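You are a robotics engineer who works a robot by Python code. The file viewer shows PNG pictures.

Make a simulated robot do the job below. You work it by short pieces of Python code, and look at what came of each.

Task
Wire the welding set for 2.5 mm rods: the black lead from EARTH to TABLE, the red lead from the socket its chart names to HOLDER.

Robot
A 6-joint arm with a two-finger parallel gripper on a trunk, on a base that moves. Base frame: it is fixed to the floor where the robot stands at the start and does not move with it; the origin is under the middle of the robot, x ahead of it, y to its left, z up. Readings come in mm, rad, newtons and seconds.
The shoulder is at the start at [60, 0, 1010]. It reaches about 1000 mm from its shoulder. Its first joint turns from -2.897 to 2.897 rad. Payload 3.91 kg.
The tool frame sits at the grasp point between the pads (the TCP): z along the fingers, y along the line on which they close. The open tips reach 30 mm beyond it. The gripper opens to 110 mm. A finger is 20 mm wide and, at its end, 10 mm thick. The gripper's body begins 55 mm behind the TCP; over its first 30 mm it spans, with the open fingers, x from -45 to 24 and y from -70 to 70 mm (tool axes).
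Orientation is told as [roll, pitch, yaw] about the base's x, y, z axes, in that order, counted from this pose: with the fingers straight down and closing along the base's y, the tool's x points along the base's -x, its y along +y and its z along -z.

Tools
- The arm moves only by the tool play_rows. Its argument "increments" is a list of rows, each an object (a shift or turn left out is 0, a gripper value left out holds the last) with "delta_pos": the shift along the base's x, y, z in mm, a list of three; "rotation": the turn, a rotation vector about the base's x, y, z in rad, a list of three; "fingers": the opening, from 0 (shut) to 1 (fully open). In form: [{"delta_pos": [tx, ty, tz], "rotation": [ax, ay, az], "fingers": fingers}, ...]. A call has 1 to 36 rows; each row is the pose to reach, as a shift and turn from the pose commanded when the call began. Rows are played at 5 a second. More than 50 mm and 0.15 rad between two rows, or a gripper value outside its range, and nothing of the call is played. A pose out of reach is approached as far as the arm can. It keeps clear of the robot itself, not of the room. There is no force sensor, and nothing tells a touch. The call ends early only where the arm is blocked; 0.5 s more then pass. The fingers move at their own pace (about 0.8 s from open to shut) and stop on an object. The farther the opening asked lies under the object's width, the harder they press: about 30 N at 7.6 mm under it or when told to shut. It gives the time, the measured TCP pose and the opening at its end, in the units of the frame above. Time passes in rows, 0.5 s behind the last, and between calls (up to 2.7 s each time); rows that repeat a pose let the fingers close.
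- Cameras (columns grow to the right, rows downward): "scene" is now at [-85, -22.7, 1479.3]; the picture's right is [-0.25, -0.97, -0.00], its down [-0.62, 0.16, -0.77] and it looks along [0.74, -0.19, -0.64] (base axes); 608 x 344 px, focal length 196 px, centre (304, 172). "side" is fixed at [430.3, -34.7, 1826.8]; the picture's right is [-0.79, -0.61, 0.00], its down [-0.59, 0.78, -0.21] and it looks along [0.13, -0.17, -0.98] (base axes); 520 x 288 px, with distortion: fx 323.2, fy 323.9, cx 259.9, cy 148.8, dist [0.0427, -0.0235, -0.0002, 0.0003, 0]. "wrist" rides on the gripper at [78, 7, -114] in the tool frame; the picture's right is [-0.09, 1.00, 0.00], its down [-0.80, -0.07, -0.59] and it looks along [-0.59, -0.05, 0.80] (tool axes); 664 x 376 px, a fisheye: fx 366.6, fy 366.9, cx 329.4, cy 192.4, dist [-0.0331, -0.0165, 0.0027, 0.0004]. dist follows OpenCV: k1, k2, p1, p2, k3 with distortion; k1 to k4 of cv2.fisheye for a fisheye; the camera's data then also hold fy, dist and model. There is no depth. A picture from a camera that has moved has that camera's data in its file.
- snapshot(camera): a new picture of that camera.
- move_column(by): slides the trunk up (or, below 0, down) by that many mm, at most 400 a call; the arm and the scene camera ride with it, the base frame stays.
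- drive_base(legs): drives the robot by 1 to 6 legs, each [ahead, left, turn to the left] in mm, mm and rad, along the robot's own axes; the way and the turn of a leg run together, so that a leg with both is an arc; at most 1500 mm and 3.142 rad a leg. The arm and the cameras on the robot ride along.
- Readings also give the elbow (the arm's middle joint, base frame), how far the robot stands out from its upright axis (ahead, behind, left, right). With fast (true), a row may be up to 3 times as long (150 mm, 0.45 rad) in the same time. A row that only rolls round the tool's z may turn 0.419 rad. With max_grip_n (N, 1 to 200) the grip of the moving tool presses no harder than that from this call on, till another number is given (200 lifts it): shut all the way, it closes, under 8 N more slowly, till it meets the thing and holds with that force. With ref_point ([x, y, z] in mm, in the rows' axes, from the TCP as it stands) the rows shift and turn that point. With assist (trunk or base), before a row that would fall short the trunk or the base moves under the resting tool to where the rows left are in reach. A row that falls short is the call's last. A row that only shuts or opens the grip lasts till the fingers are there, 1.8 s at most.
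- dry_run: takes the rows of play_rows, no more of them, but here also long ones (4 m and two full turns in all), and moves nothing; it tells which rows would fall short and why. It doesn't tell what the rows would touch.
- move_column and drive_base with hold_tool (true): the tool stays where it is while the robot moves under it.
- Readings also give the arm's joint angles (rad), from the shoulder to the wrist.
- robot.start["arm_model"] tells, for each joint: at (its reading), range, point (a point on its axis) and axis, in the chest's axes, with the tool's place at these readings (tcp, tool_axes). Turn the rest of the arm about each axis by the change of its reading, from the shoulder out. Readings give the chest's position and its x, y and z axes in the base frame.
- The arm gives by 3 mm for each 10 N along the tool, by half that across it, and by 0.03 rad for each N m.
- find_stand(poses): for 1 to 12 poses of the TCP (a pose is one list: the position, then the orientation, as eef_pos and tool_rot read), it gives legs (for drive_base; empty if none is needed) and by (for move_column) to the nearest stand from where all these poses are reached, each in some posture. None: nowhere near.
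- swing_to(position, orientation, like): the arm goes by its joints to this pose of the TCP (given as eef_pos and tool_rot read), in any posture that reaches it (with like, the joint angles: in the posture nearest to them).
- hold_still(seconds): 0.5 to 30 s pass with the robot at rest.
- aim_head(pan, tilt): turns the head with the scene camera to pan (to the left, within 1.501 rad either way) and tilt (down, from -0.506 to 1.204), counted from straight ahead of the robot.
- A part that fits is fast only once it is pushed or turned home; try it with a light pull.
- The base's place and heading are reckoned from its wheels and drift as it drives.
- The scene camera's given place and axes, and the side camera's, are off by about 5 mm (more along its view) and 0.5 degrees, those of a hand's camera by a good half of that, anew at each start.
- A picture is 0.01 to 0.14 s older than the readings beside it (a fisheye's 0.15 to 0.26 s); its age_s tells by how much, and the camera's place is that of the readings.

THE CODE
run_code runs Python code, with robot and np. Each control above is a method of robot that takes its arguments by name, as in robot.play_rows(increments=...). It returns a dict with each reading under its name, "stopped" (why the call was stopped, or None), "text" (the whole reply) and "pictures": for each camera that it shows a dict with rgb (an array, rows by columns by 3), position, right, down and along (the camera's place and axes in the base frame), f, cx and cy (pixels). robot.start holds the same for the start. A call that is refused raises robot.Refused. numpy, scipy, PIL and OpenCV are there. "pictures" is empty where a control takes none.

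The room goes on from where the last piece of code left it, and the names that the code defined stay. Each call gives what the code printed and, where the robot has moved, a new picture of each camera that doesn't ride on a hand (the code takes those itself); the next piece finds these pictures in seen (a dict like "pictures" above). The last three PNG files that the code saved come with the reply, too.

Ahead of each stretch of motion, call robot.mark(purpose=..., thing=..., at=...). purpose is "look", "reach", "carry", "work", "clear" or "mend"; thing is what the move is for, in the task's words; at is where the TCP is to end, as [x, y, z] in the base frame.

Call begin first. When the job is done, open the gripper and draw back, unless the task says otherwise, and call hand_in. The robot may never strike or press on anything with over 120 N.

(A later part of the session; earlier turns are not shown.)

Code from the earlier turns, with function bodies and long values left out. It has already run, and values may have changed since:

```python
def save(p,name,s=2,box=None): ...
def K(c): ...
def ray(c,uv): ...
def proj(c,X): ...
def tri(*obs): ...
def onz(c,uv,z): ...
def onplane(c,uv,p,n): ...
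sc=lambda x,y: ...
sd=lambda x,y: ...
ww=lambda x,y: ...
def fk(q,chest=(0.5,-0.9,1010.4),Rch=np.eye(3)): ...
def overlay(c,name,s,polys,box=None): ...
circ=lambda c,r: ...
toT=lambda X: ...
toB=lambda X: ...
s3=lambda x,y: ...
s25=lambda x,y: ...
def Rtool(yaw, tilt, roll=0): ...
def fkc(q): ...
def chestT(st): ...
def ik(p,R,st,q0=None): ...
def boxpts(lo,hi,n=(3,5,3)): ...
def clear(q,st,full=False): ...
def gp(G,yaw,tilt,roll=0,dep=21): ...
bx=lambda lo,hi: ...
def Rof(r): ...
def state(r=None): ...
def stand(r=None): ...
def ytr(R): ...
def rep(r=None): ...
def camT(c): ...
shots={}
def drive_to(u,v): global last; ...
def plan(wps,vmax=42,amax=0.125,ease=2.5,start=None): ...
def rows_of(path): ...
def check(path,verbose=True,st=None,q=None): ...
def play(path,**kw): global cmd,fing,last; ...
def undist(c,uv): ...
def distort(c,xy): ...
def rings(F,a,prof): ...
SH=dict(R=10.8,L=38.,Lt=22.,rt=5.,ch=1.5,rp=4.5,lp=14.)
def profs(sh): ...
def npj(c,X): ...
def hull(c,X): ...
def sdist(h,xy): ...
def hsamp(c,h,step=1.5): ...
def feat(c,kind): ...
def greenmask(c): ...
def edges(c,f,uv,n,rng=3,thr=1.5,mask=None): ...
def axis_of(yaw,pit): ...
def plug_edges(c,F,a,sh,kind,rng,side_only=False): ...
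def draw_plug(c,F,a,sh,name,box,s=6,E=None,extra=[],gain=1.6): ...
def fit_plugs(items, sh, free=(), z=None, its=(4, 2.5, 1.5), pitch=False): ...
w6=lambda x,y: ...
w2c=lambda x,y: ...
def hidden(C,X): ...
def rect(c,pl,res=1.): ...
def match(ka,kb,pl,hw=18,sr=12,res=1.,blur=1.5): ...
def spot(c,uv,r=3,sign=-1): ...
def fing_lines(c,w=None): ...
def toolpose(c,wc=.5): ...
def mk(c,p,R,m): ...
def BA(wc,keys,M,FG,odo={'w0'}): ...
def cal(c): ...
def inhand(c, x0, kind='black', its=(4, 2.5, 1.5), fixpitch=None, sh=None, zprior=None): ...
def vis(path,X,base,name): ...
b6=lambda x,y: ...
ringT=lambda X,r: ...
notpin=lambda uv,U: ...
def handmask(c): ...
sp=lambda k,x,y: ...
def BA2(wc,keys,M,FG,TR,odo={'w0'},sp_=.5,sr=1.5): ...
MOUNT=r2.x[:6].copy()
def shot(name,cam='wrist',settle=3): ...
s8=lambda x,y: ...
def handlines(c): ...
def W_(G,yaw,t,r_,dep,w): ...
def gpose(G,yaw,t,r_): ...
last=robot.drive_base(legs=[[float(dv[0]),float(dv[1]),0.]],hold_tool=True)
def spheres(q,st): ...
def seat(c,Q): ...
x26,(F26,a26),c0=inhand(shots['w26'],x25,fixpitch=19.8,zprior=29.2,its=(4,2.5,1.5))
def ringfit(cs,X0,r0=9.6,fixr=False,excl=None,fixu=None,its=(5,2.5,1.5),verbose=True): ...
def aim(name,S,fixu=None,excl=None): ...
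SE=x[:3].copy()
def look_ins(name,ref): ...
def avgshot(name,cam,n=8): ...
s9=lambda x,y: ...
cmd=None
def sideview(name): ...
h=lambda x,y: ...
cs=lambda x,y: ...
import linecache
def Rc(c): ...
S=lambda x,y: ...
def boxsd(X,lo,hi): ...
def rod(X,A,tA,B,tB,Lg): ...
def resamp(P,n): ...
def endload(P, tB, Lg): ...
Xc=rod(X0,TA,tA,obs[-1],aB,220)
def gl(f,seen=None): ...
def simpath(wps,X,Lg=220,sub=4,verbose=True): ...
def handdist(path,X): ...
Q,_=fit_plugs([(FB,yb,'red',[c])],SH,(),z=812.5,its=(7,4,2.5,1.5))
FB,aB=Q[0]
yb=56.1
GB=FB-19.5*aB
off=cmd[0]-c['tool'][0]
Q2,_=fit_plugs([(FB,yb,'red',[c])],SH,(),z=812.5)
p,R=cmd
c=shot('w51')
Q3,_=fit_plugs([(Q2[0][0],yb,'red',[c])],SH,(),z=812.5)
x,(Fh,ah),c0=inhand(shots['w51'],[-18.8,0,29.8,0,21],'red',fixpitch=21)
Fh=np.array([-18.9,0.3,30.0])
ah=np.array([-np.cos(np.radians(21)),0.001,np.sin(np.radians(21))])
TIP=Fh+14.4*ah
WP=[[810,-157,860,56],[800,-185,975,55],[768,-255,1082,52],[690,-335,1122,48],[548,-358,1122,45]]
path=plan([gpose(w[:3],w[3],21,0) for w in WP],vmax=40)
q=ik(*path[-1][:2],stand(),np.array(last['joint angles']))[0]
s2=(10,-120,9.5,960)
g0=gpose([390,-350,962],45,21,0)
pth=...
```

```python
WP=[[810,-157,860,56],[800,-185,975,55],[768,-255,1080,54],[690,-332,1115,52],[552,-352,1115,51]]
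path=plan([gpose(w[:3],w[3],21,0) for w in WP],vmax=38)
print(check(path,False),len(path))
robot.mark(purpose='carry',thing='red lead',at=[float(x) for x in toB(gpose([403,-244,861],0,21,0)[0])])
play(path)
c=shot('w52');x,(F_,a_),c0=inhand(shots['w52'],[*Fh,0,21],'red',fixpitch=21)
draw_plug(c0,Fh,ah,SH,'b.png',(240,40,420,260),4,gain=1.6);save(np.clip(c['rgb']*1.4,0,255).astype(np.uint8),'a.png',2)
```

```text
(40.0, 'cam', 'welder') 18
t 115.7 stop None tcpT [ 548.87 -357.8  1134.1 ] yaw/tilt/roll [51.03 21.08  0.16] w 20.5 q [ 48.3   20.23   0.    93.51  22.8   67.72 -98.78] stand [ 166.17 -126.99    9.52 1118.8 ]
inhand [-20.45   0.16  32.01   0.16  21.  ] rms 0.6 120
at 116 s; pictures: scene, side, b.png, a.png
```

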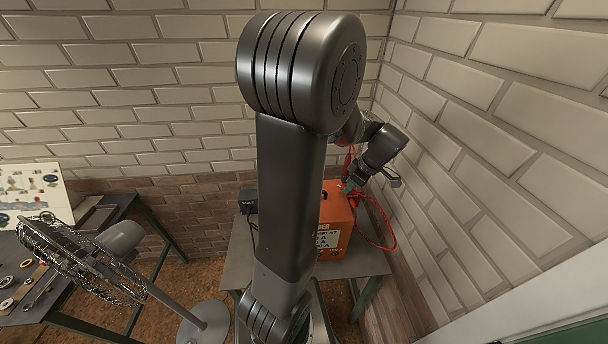

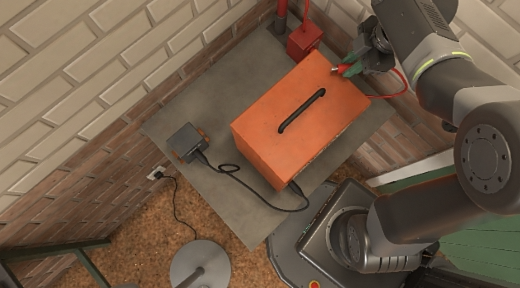

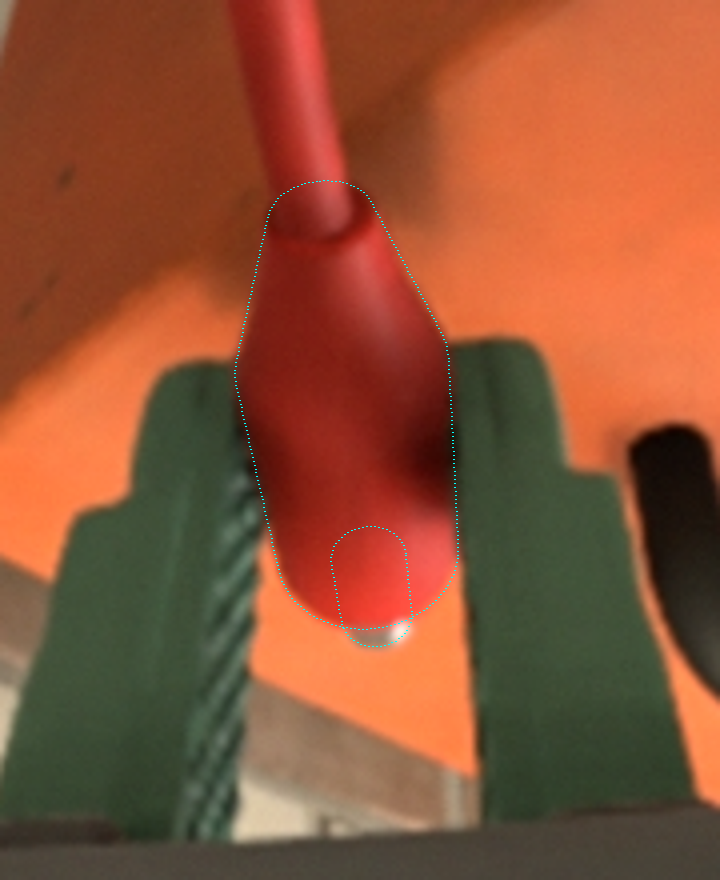

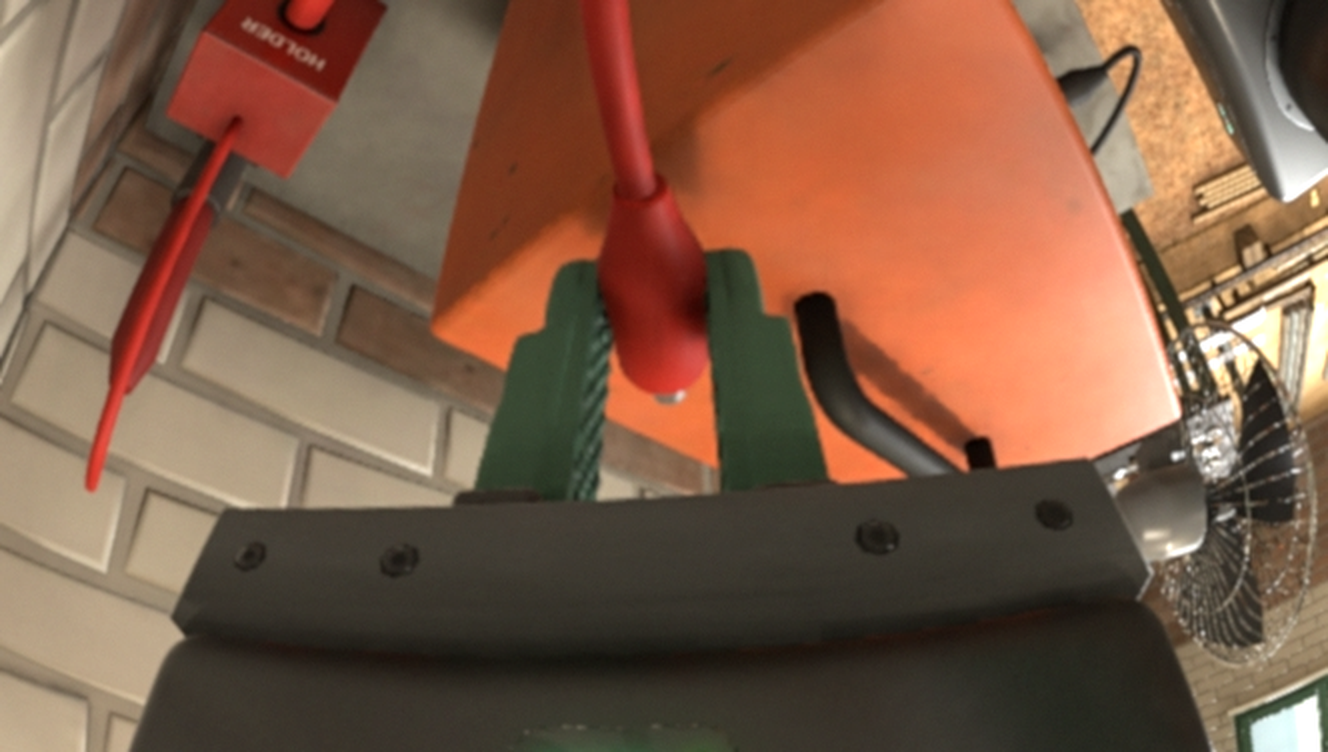

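```python
drive_to(10,-120);cmd=None
c=shot('w53');draw_plug(mk(shots['w53'],np.zeros(3),np.eye(3),MOUNT),Fh,ah,SH,'b.png',(240,40,420,260),4,gain=1.6);save(np.clip(c['rgb']*1.4,0,255).astype(np.uint8),'a.png',2)
q=np.array(last['joint angles']);s2=stand()
for dz in (0,-80,-160):print(clear(q,(s2[0],s2[1],s2[2],s2[3]+dz),True)[:3])
p,R=state();print('tip',p+R@TIP)
```

```text
t 117.5 stop None tcpT [ 391.26 -350.44 1133.8 ] yaw/tilt/roll [51.19 21.03 -0.11] w 20.5 q [ 48.3   20.28   0.    93.39  22.8   67.9  -98.78] stand [  10.21 -120.37    9.65 1118.8 ]
[(80.0, 'cam', 'rwall'), (94.0, 'wrist', 'rwall'), (111.0, 'body', 'rwall')]
[(54.0, 'body', 'welder'), (80.0, 'cam', 'rwall'), (89.0, 'wrist', 'welder')]
[(31.0, 'body', 'welder'), (50.0, 'wrist', 'welder'), (80.0, 'cam', 'rwall')]
tip [ 417.82 -316.87 1112.59]
at 117 s; pictures: scene, side, b.png, a.png
```

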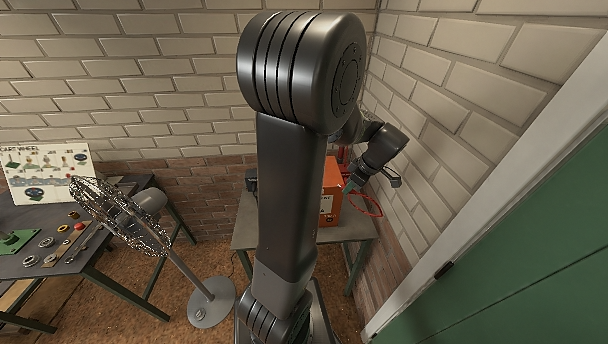

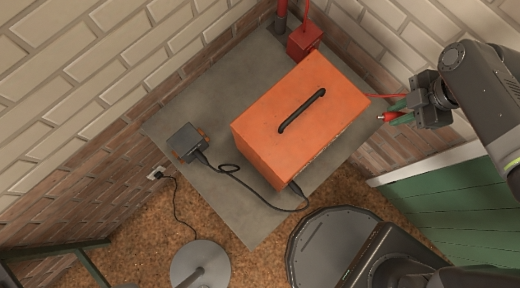

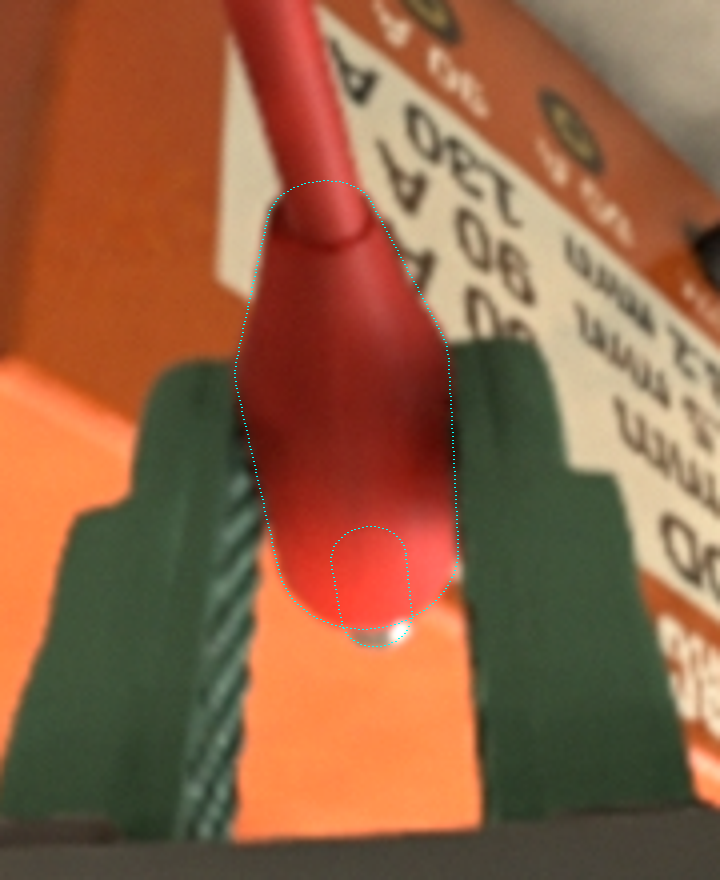

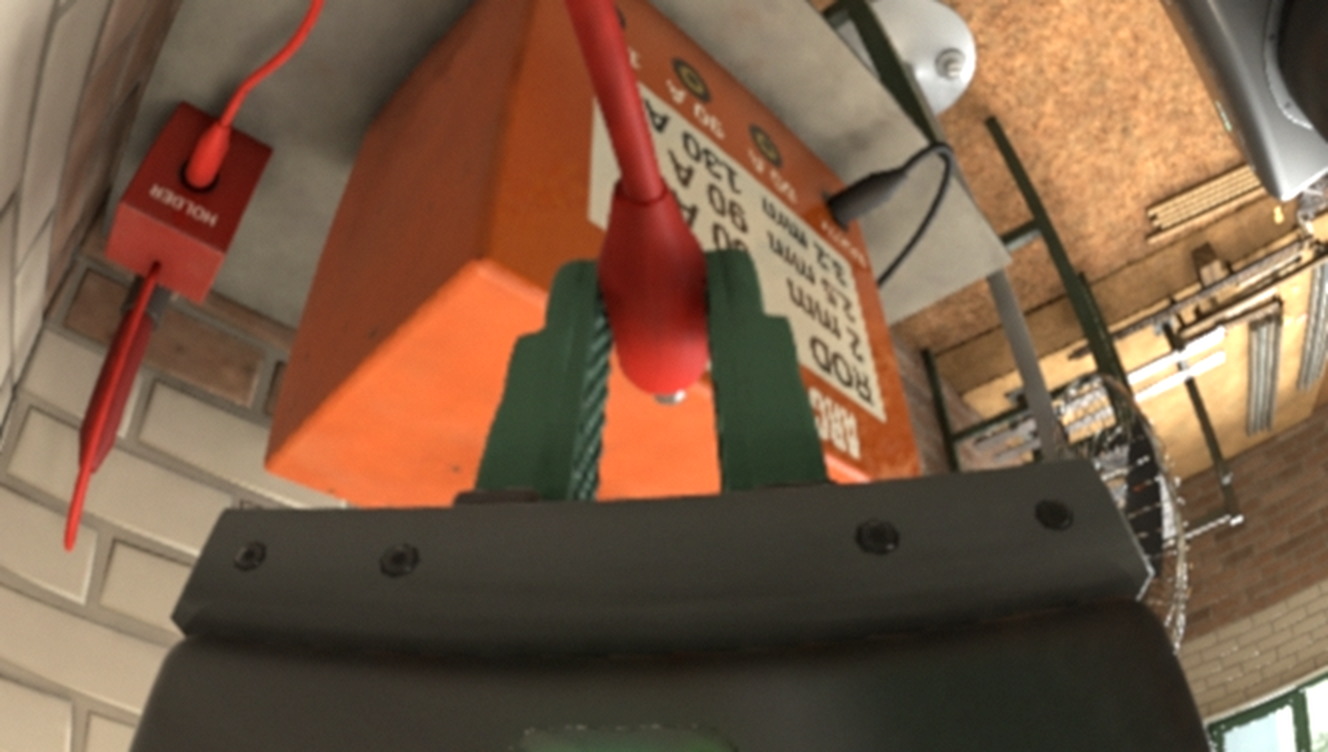

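```python
print(proj(c,[[453.3,-244,861],[453.3,-176.8,861],[452,-352,1072],[654,-352,1072],[718.5,-453,861]])*2+.5)
print(onz(c,ww(690,81),861),onz(c,ww(765,145),861),onz(c,ww(480,262),1072))
X90=onz(c,ww(690,81),861)
if abs(X90[0]-453.3)<10:
    last=robot.move_column(by=-160);rep()
    c=shot('w54');save(np.clip(c['rgb']*1.4,0,255).astype(np.uint8),'a.png',2)
    draw_plug(mk(shots['w54'],np.zeros(3),np.eye(3),MOUNT),Fh,ah,SH,'b.png',(240,40,420,260),4,gain=1.6)
```

```text
[[692.99  83.39]
 [765.69 148.31]
 [493.88 272.82]
 [267.14 478.28]
 [196.94 174.5 ]]
[ 453.36 -246.89  861.  ] [ 451.95 -179.74  861.  ] [ 450.83 -358.04 1072.  ]
t 120.0 stop None tcpT [ 393.5  -350.47  973.5 ] yaw/tilt/roll [51.19 21.03 -0.11] w 20.5 q [ 48.19  20.28   0.    93.39  22.69  67.9  -98.72] stand [  10.2  -120.28    9.65  959.9 ]
at 120 s; pictures: scene, side, a.png, b.png
```

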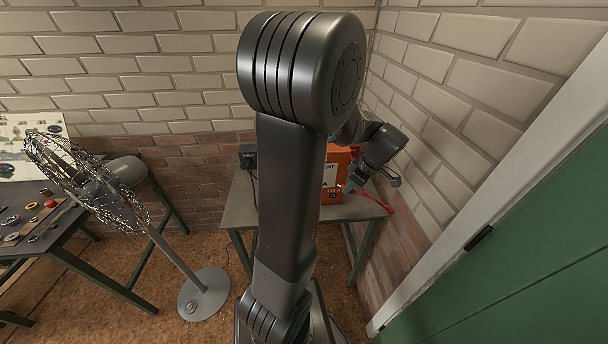

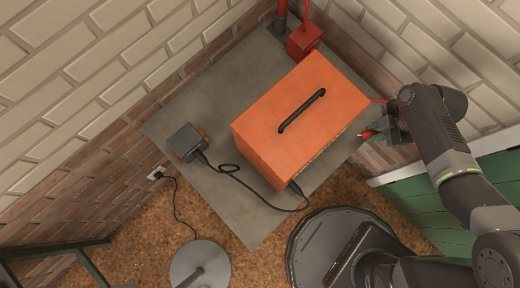

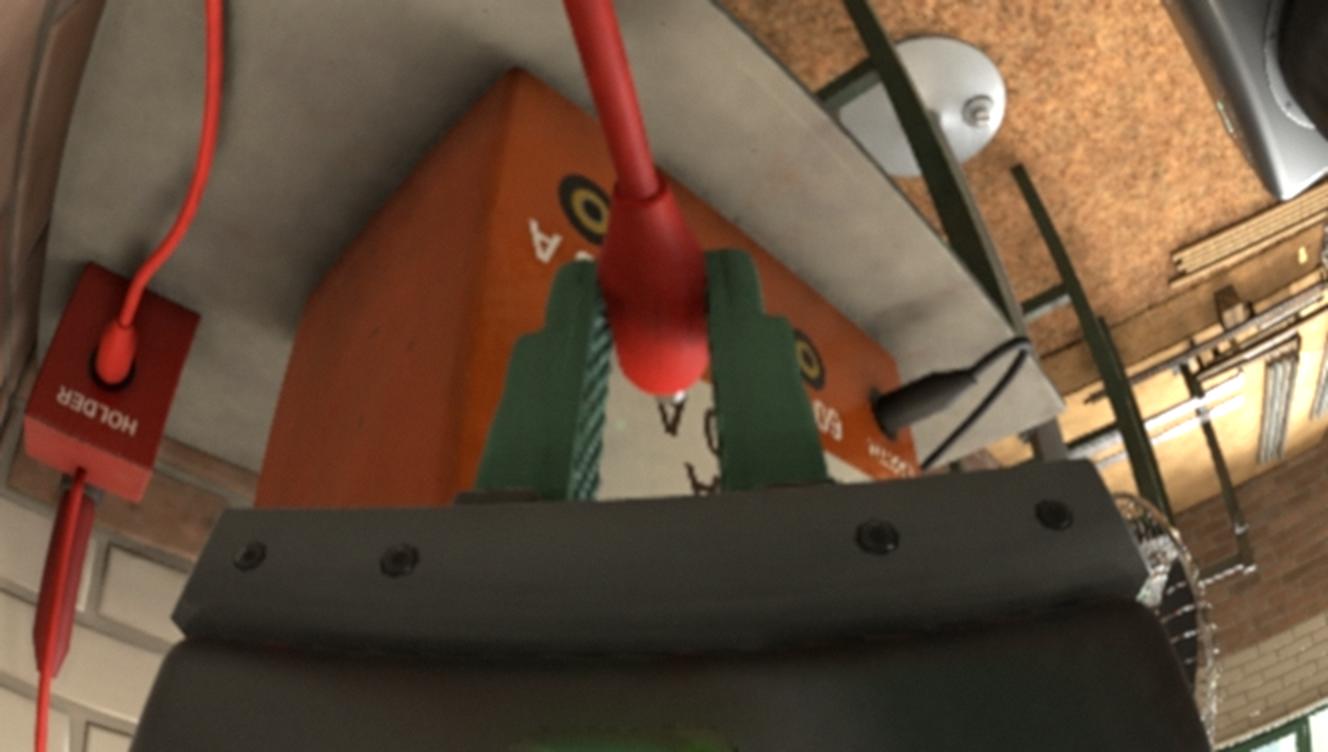

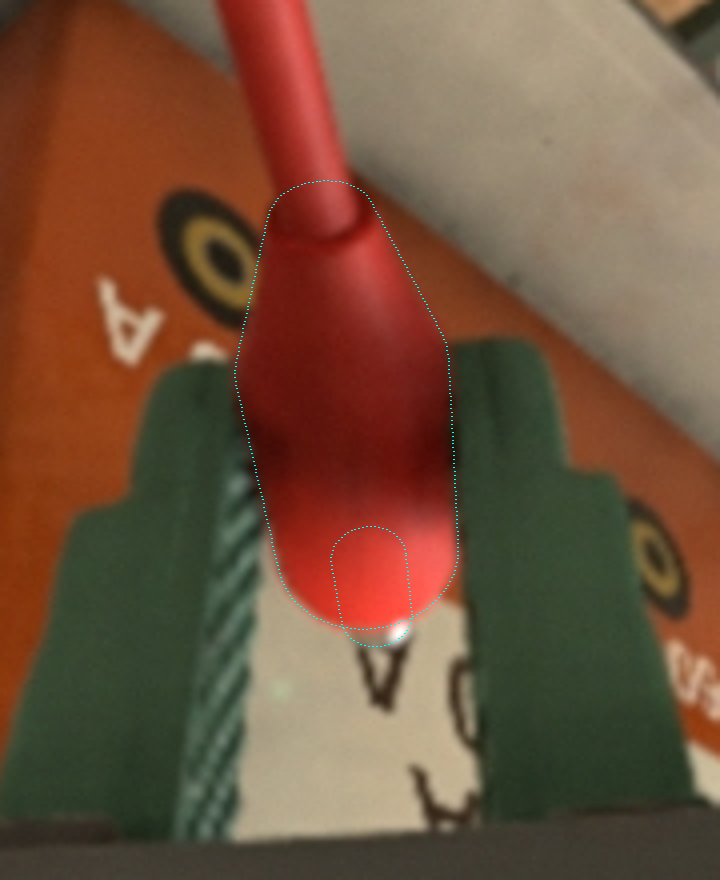

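```python
print(onz(c,ww(591,212),861),onz(c,ww(803,361),861))
r130=ringfit([c],[453.3,-313,861],9.6,fixr=True,excl=[lambda uv,U:uv[:,0]<297],its=(5,2.5,1.5))
S90=np.array([453.3,-246.5,861.])
def tippose(X,yaw=0,tl=21,rl=0):
    R=Rtool(yaw,tl,rl);return (np.array(X,float)-R@TIP,R)
p,R=state();print('G now',p+R[:,2]*22.5)
end=tippose(S90+[-17,0,0.8])
path=plan([gpose([388,-298,902],24,21,0),gpose([394,-254,868],3,21,0),end],vmax=32,amax=0.11)
print(check(path))
```

```text
[ 453.49 -315.71  861.  ] [ 454.59 -180.23  861.  ]
ring [ 451.23 -316.89  863.46    9.6 ] rms 0.13 [32]
G now [ 398.53 -344.16  952.5 ]
0 [ 392.47 -348.59  971.14] [50.   21.02 -0.1 ] 0 [ 48.  20.   0.  94.  23.  67. -98.] 0 (30.0, 'body', 'welder')
1 [ 389.59 -342.76  964.13] [46.43 21.02 -0.08] 0 [ 48.  20.   0.  96.  23.  64. -95.] 0 (32.0, 'body', 'welder')
2 [ 385.61 -332.53  952.74] [40.47 21.01 -0.05] 0 [ 47.  19.   0. 100.  24.  59. -90.] 0 (33.0, 'body', 'welder')
3 [ 382.72 -321.69  941.69] [34.52 21.   -0.02] 0 [ 45.  18.   0. 103.  25.  54. -84.] 0 (36.0, 'body', 'welder')
4 [ 381.04 -310.33  930.99] [28.57 21.   -0.01] 0 [ 43.  17.   0. 106.  25.  49. -77.] 0 (40.0, 'body', 'welder')
5 [ 380.65 -298.48  920.66] [22.62 21.    0.  ] 0 [ 41.  17.   0. 109.  25.  44. -70.] 0 (45.0, 'body', 'welder')
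6 [ 381.16 -285.91  911.16] [16.67 21.    0.  ] 0 [ 38.  16.   0. 112.  24.  39. -62.] 0 (46.0, 'body', 'welder')
7 [ 382.54 -272.59  901.96] [10.71 21.    0.  ] 0 [ 34.  16.   0. 115.  22.  33. -52.] 0 (46.0, 'body', 'welder')
8 [ 384.99 -258.65  892.16] [ 4.76 21.    0.  ] 0 [ 30.  16.   0. 118.  19.  28. -41.] 0 (45.0, 'body', 'welder')
9 [ 389.83 -249.88  885.47] [ 1.19 21.    0.  ] 0 [ 27.  17.   0. 119.  16.  24. -32.] 0 (42.0, 'body', 'welder')
10 [ 393.5  -246.81  883.03] [ 0. 21. -0.] 0 [ 26.  18.   0. 120.  15.  23. -28.] 0 (39.0, 'body', 'welder')
(30.0, 'body', 'welder')
at 120 s; pictures: none, as the robot has not moved
```

```python
end=tippose(S90+[-17,-1.0,1.3])
path=plan([gpose([388,-298,902],24,21,0),gpose([394,-255,868.5],3,21,0),end],vmax=32,amax=0.11)
robot.mark(purpose='carry',thing='red lead',at=[float(x) for x in toB(end[0])])
play(path)
c,x=aim('w55',S90+[0,-1,0],excl=lambda uv,U:uv[:,1]>205)
save(np.clip(c['rgb']*1.4,0,255).astype(np.uint8),'a.png',2)
```

```text
t 122.5 stop None tcpT [ 390.47 -247.45  882.9 ] yaw/tilt/roll [ 0.25 21.03  0.05] w 20.5 q [ 25.78  17.48   0.   119.92  14.61  22.92 -28.82] stand [  10.21 -119.77    9.65  959.8 ]
ring [ 453.3  -245.19  859.99    9.54] rms 0.12 [38]
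tip [ 433.77 -247.36  861.23] socket-tip [19.53  2.17 -1.24] axis [ 1.    0.01 -0.  ] lag [2.51 0.   1.04]
at 122 s; pictures: scene, side, b.png, a.png
```

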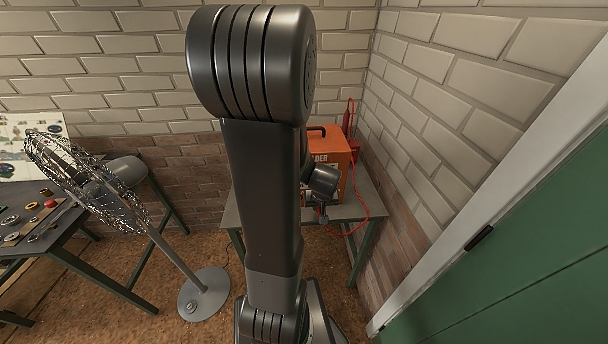

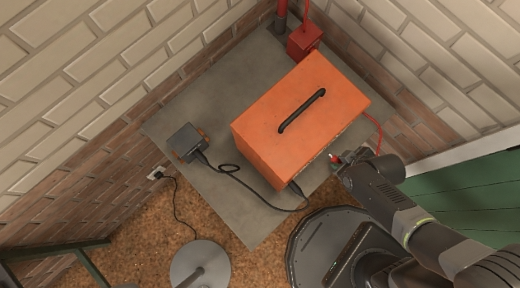

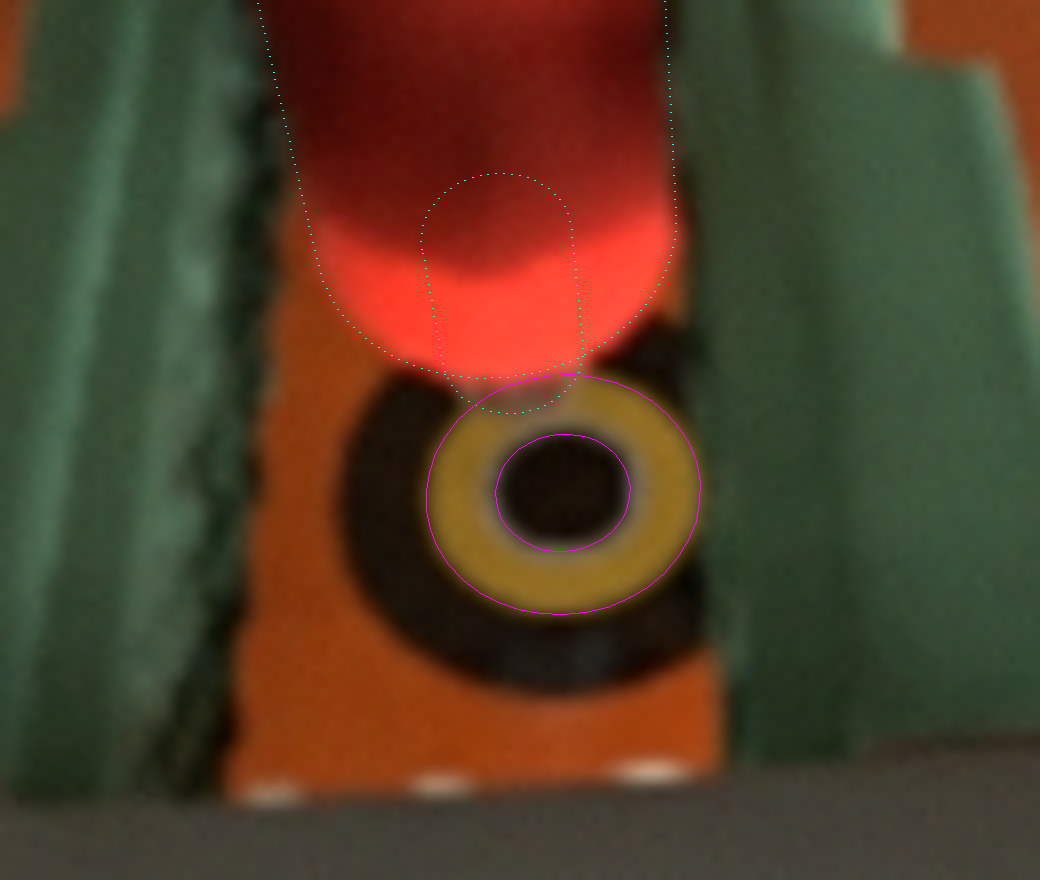

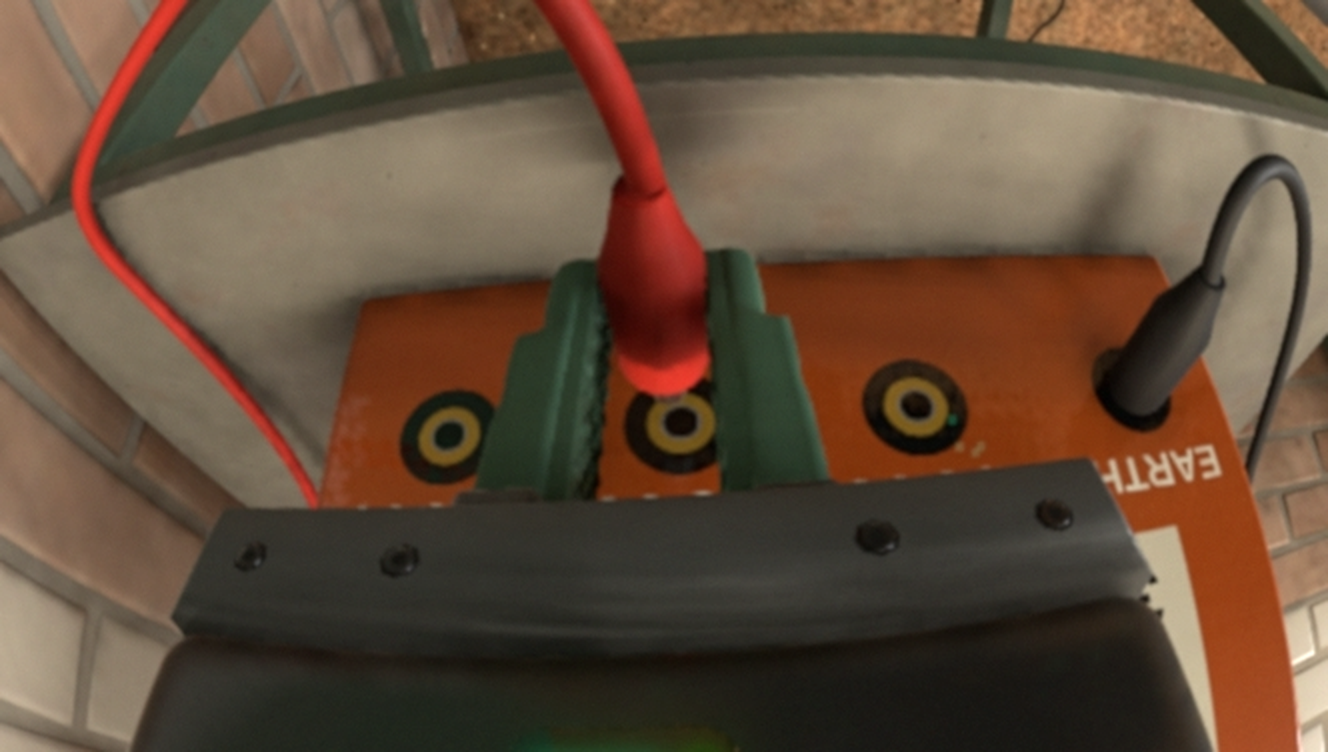

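```python
for uu in (451.3,453.3,455.3):
    a1=ringfit([c],[uu,-312,860-(uu-453.3)*.65],9.6,fixu=uu,excl=[lambda uv,U:uv[:,0]<238],its=(6,3,1.5),verbose=False)
    a2=ringfit([c],[uu,-178,860-(uu-453.3)*.65],9.6,fixu=uu,its=(6,3,1.5),verbose=False)
    a3=ringfit([c],[uu,-245.2,860-(uu-453.3)*.65],9.6,fixu=uu,excl=[lambda uv,U:(uv[:,1]>205)&(uv[:,0]<354)],its=(3,1.5),verbose=False)
    print(a1,a3,a2,a2[1]-a1[1])
print([ (k,np.round(v['tool'][0])) for k,v in shots.items() if k.startswith('w') and 'tool' in v and v['tool'][0][0]<450])
print(tri((cal(shots['w53']),ww(690,81)),(c,proj(c,x[:3])[0])))
print(tri((cal(shots['w54']),ww(591,212)),(c,ww(449,436))))
print(c['position'])
```

```text
[ 451.3  -312.18  860.84    9.52] [ 451.3  -245.07  861.06    9.49] [ 451.3  -177.91  861.2     9.59] 134.26534253460568
[ 453.3  -313.    859.71    9.62] [ 453.3  -245.15  859.95    9.59] [ 453.3  -177.21  860.07    9.7 ] 135.78714787870913
[ 455.3  -313.81  858.58    9.73] [ 455.3  -245.19  858.8     9.71] [ 455.3  -176.51  858.94    9.81] 137.3066913702893
[('w0', array([ 327., -150., 1271.])), ('w26', array([400.,  -7., 904.])), ('w27', array([397., -90., 880.])), ('w28', array([409., -90., 880.])), ('w29', array([417., -90., 880.])), ('w30', array([424., -89., 881.])), ('w31', array([424., -89., 881.])), ('w53', array([ 391., -350., 1134.])), ('w54', array([ 393., -350.,  973.])), ('w55', array([ 390., -247.,  883.]))]
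(array([ 454.3 , -245.51,  859.16]), array([0.37, 0.37]))
(array([ 455.51, -313.98,  858.42]), array([0.12, 0.12]))
[ 275.14 -240.04  960.44]
at 122 s; pictures: none, as the robot has not moved
```

```python
c27=cal(shots['w27']);c26=cal(shots['w26']);c31=cal(shots['w31'])
save(np.clip(c27['rgb']*1.4,0,255).astype(np.uint8),'a.png',2)
save(np.clip(c26['rgb']*1.4,0,255).astype(np.uint8),'b.png',2)
for k in ('code','' ):pass
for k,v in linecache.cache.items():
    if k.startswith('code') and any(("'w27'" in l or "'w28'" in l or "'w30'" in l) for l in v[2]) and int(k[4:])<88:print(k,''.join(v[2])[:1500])
```

```text
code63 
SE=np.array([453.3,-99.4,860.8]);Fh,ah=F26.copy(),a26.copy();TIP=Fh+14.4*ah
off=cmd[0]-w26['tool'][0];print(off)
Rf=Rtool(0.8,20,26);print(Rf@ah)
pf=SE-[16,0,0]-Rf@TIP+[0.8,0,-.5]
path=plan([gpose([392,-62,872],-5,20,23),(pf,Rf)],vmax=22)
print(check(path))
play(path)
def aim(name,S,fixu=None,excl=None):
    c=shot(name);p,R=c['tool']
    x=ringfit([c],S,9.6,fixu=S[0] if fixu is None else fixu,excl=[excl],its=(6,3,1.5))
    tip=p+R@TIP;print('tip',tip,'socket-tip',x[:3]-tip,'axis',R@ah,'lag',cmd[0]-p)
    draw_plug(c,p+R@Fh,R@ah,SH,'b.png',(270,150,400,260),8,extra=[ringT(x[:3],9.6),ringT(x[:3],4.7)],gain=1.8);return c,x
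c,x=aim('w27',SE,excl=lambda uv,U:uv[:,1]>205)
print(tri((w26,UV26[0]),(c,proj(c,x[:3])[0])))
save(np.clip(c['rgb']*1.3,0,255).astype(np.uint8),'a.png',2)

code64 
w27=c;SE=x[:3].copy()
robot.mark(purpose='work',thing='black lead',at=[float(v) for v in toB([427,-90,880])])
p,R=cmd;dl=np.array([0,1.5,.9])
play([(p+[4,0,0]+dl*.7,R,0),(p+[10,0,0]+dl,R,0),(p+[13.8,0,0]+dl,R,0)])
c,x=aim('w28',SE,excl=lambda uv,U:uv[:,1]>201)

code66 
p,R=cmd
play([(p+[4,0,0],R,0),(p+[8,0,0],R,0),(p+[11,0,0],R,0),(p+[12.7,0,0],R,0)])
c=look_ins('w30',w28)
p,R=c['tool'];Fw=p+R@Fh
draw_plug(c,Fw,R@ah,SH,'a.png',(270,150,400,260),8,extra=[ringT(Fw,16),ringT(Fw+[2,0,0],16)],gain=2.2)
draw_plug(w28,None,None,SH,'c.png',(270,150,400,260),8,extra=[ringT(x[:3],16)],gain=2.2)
at 122 s; pictures: a.png, b.png
```

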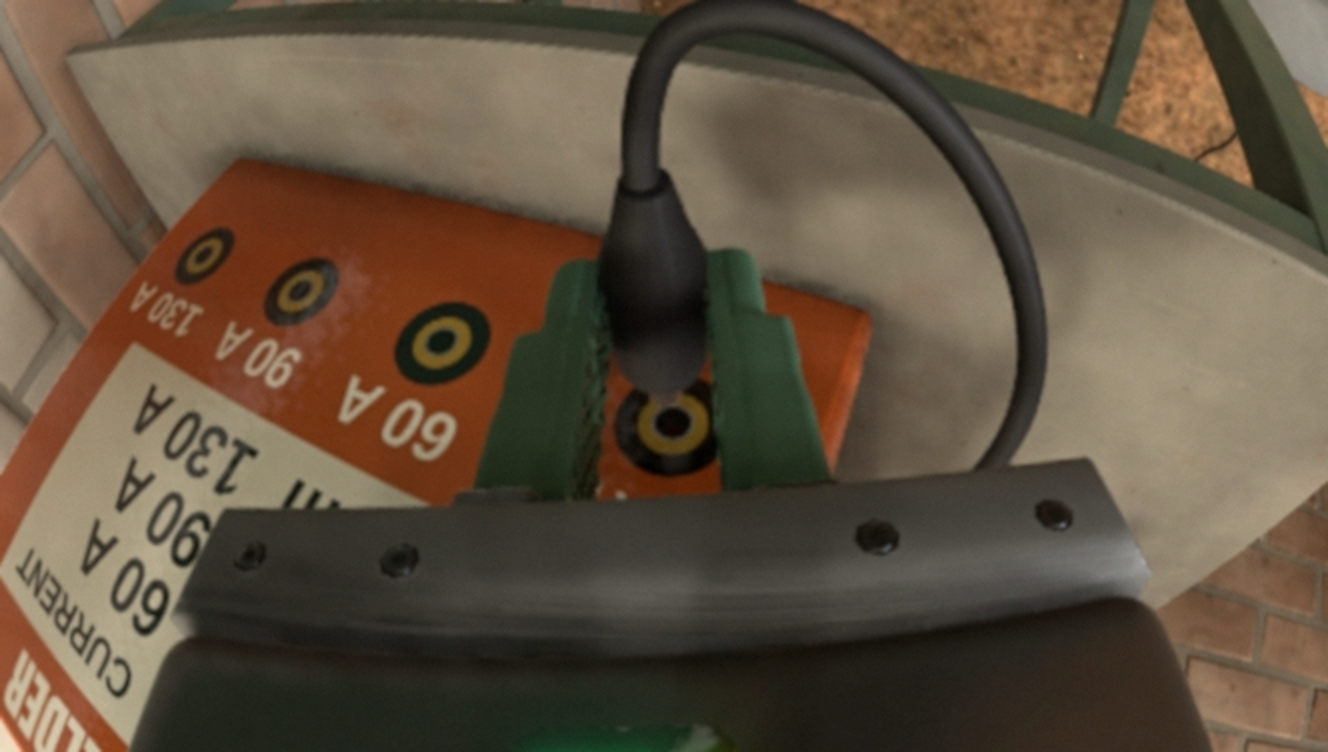

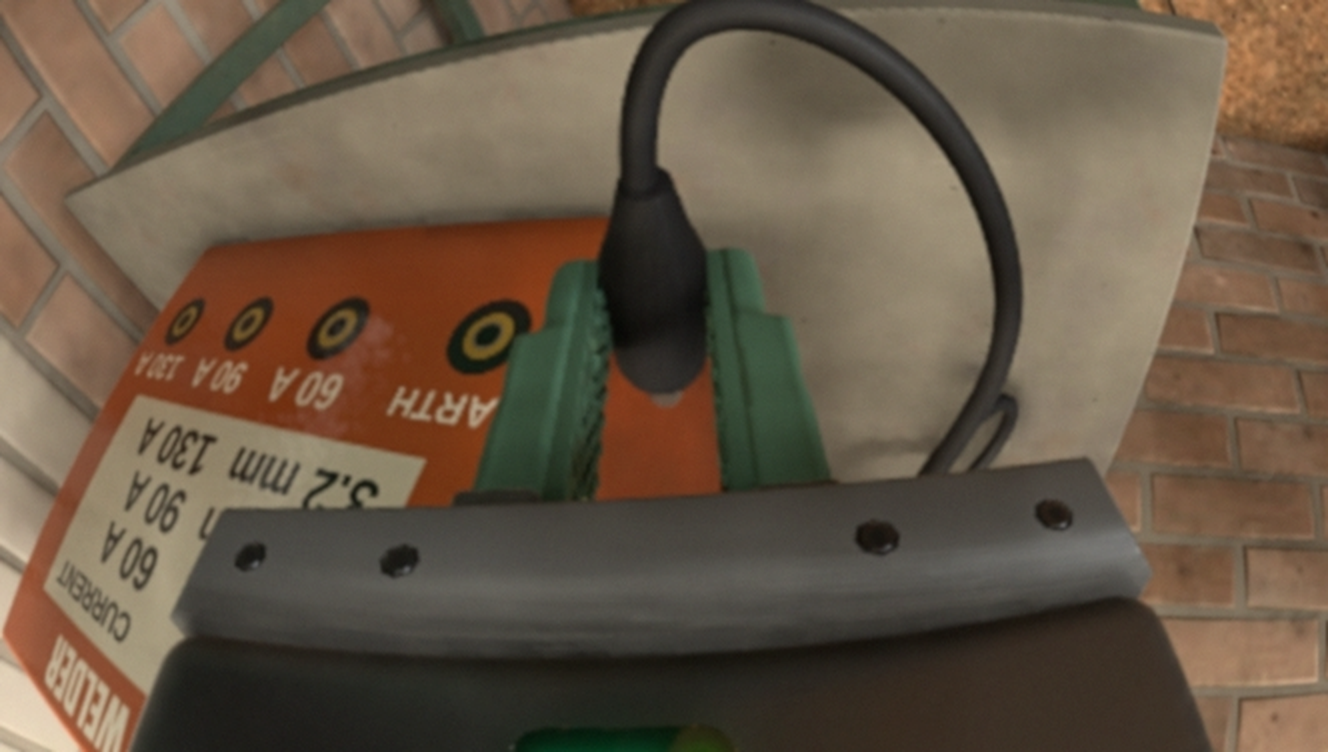

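```python
for k in ('w30','w31'):
    cc=cal(shots[k]);p,R=cc['tool'];print(k,'face',p+R@F26)
for uu in (452.3,453.3):
    e1=ringfit([c27],SE*[0,1,1]+[uu,0,0],9.6,fixu=uu,excl=[lambda uv,U:uv[:,1]>205],its=(4,3,1.5),verbose=False)
    e2=ringfit([c27],onplane(c27,ww(443,342),np.array([uu,0,0]),np.array([1.,0,0])) if False else [uu,-177,861],9.6,fixu=uu,its=(6,3,1.5),verbose=False)
    e3=ringfit([c27],[uu,-244,861],9.6,fixu=uu,its=(4,2,1.5),verbose=False)
    e4=ringfit([c27],[uu,-311,861],9.6,fixu=uu,its=(3,2,1.5),verbose=False)
    print(e1,e2,e3,e4,e1[1]-e2[1],e2[1]-e3[1],e2[1]-e4[1])
# EARTH plug now
QE,_=fit_plugs([(np.array([452.5,-99.5,860.]),0,'black',[c])],SH,(),z=860.,its=(5,3,1.5))
```

```text
w30 face [451.72 -98.91 861.22]
w31 face [451.75 -98.61 861.71]
[452.3  -99.3  861.59   9.53] [ 452.3  -177.1   861.58    9.7 ] [ 452.3  -244.73  861.62    9.54] [ 452.3  -311.63  861.73    9.56] 77.80506255806146 67.62407348757108 134.5250716118697
[453.3  -99.59 861.06   9.6 ] [ 453.3  -177.84  861.07    9.76] [ 453.3  -245.86  861.1     9.6 ] [ 453.3  -313.15  861.22    9.63] 78.25006894560799 68.02360988493174 135.31258439058576
rms 0.61 125 {}
[453.45 -98.74 860.  ] [-0.54  0.  ]
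at 122 s; pictures: none, as the robot has not moved
```

```python
S90=np.array([453.2,-245.15,860.05])
robot.mark(purpose='work',thing='red lead',at=[float(v) for v in toB(tippose(S90+[13,0,0])[0])])
p,R=cmd[0].copy(),cmd[1].copy();dl=np.array([0,2.1,-1.2])
play([(p+[4.5,0,0]+dl*.7,R,0),(p+[11.5,0,0]+dl,R,0),(p+[16,0,0]+dl,R,0)])
c,x=aim('w56',S90,excl=lambda uv,U:uv[:,1]>201)
```

```text
t 123.4 stop None tcpT [ 406.15 -245.42  882.4 ] yaw/tilt/roll [ 0.26 20.86  0.16] w 20.5 q [ 24.58  19.08   0.   118.09  13.58  23.09 -26.81] stand [  10.33 -119.85    9.65  959.8 ]
ring [ 453.2  -246.3   861.22    9.58] rms 0.12 [29]
tip [ 449.04 -245.12  860.74] socket-tip [ 4.16 -1.18  0.48] axis [ 1.    0.01 -0.  ] lag [ 3.2  -0.14  0.24]
at 123 s; pictures: scene, side, b.png
```

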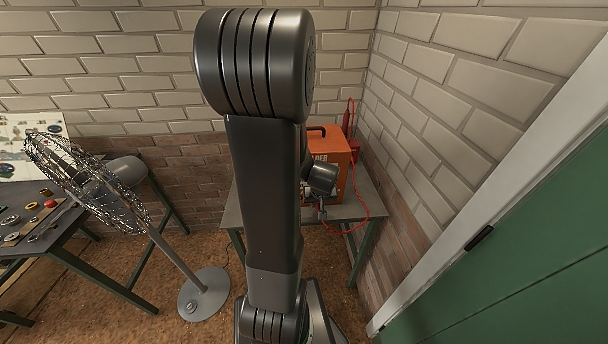

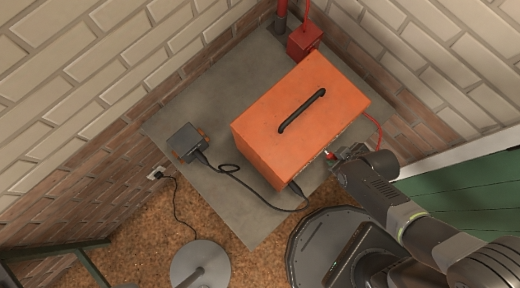

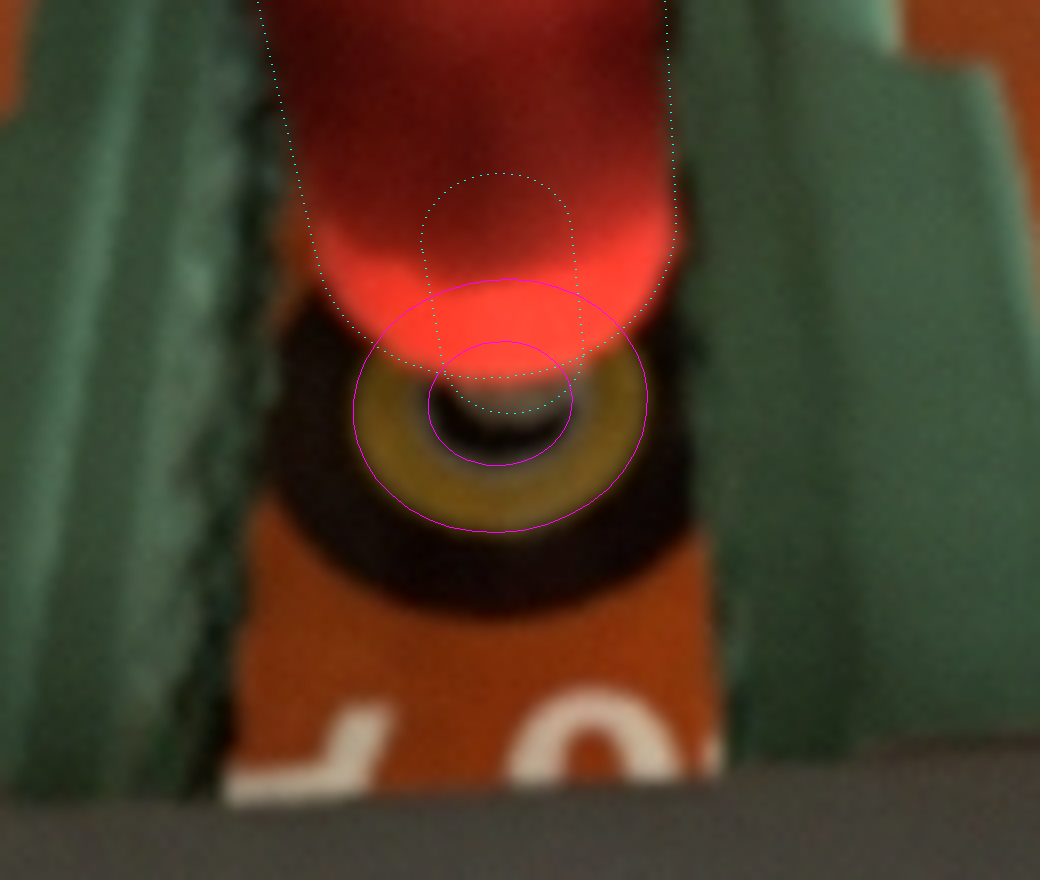

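```python
ref=c
p,R=cmd[0].copy(),cmd[1].copy();dl=np.array([0,-1.2,0.2])
play([(p+[1.5,0,0]+dl,R,0),(p+[4.5,0,0]+dl,R,0),(p+[8,0,0]+dl,R,0),(p+[11.5,0,0]+dl,R,0)])
c=look_ins('w57',ref)
```

```text
t 124.4 stop None tcpT [ 416.27 -246.55  883.3 ] yaw/tilt/roll [ 0.26 20.74  0.16] w 20.5 q [ 24.12  20.     0.   116.71  12.72  23.72 -25.61] stand [   9.88 -120.23    9.65  959.6 ]
moved [ 9.84 -1.22  0.5 ] lag [ 4.86 -0.12 -0.06]
at 124 s; pictures: scene, side, b.png
```

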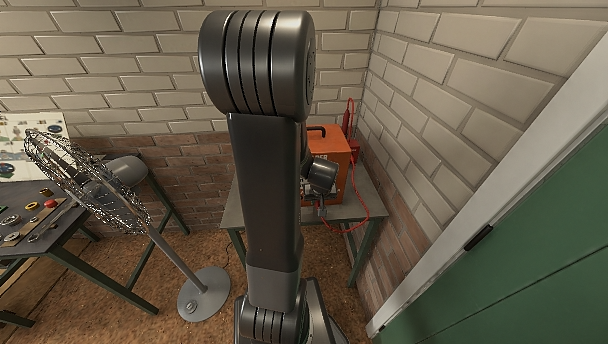

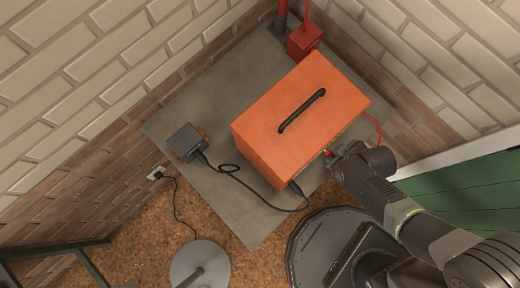

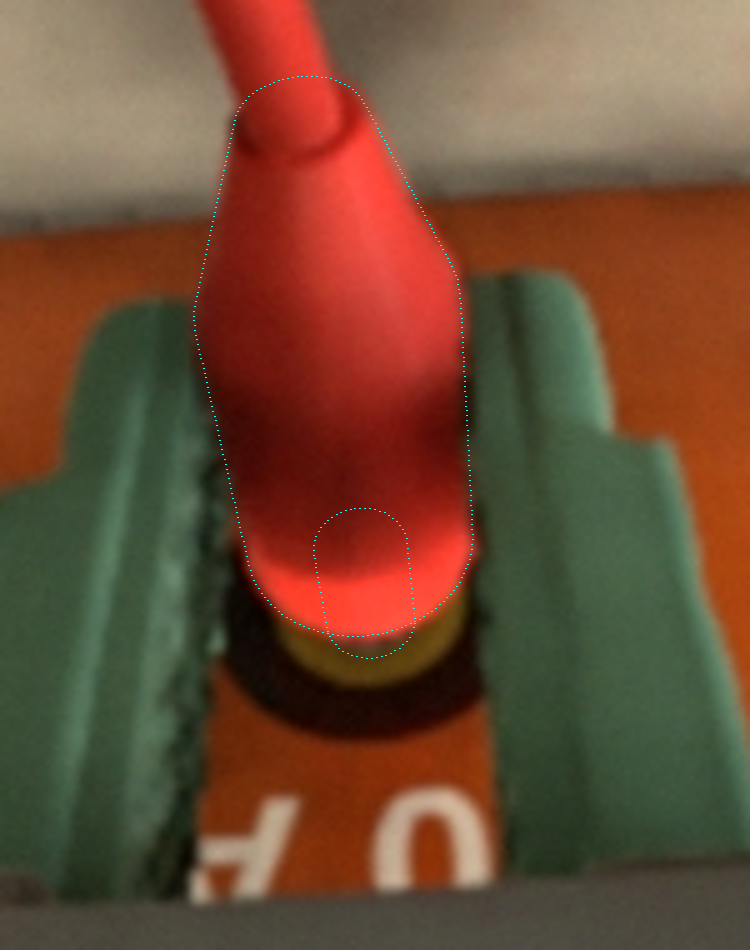

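```python
p,R=cmd[0].copy(),cmd[1].copy()
play([(p+[du,0,-0.2],R,0.) for du in (4,8,11.3,13)])
c=look_ins('w58',ref);pp,RR=c['tool'];print('face',pp+RR@Fh)
Fw=pp+RR@Fh
draw_plug(c,Fw,RR@ah,SH,'a.png',(270,150,400,260),8,extra=[ringT(Fw,16),ringT(Fw+[2,0,0],16)],gain=2.0)
c30=cal(shots['w30']);p3,R3=c30['tool'];draw_plug(c30,p3+R3@F26,R3@a26,SH,'c.png',(270,150,400,260),8,extra=[ringT(p3+R3@F26,16),ringT(p3+R3@F26+[2,0,0],16)],gain=2.2)
```

```text
t 125.4 stop None tcpT [ 423.41 -246.77  884.7 ] yaw/tilt/roll [-0.06 20.23  0.11] w 20.5 q [ 23.38  20.91   0.   115.51  11.17  24.41 -23.2 ] stand [   7.51 -119.41    9.64  959.5 ]
moved [17.34 -1.19  2.21] lag [10.36 -0.14 -1.97]
face [ 451.76 -246.51  862.7 ]
at 125 s; pictures: scene, side, b.png, a.png, c.png
```

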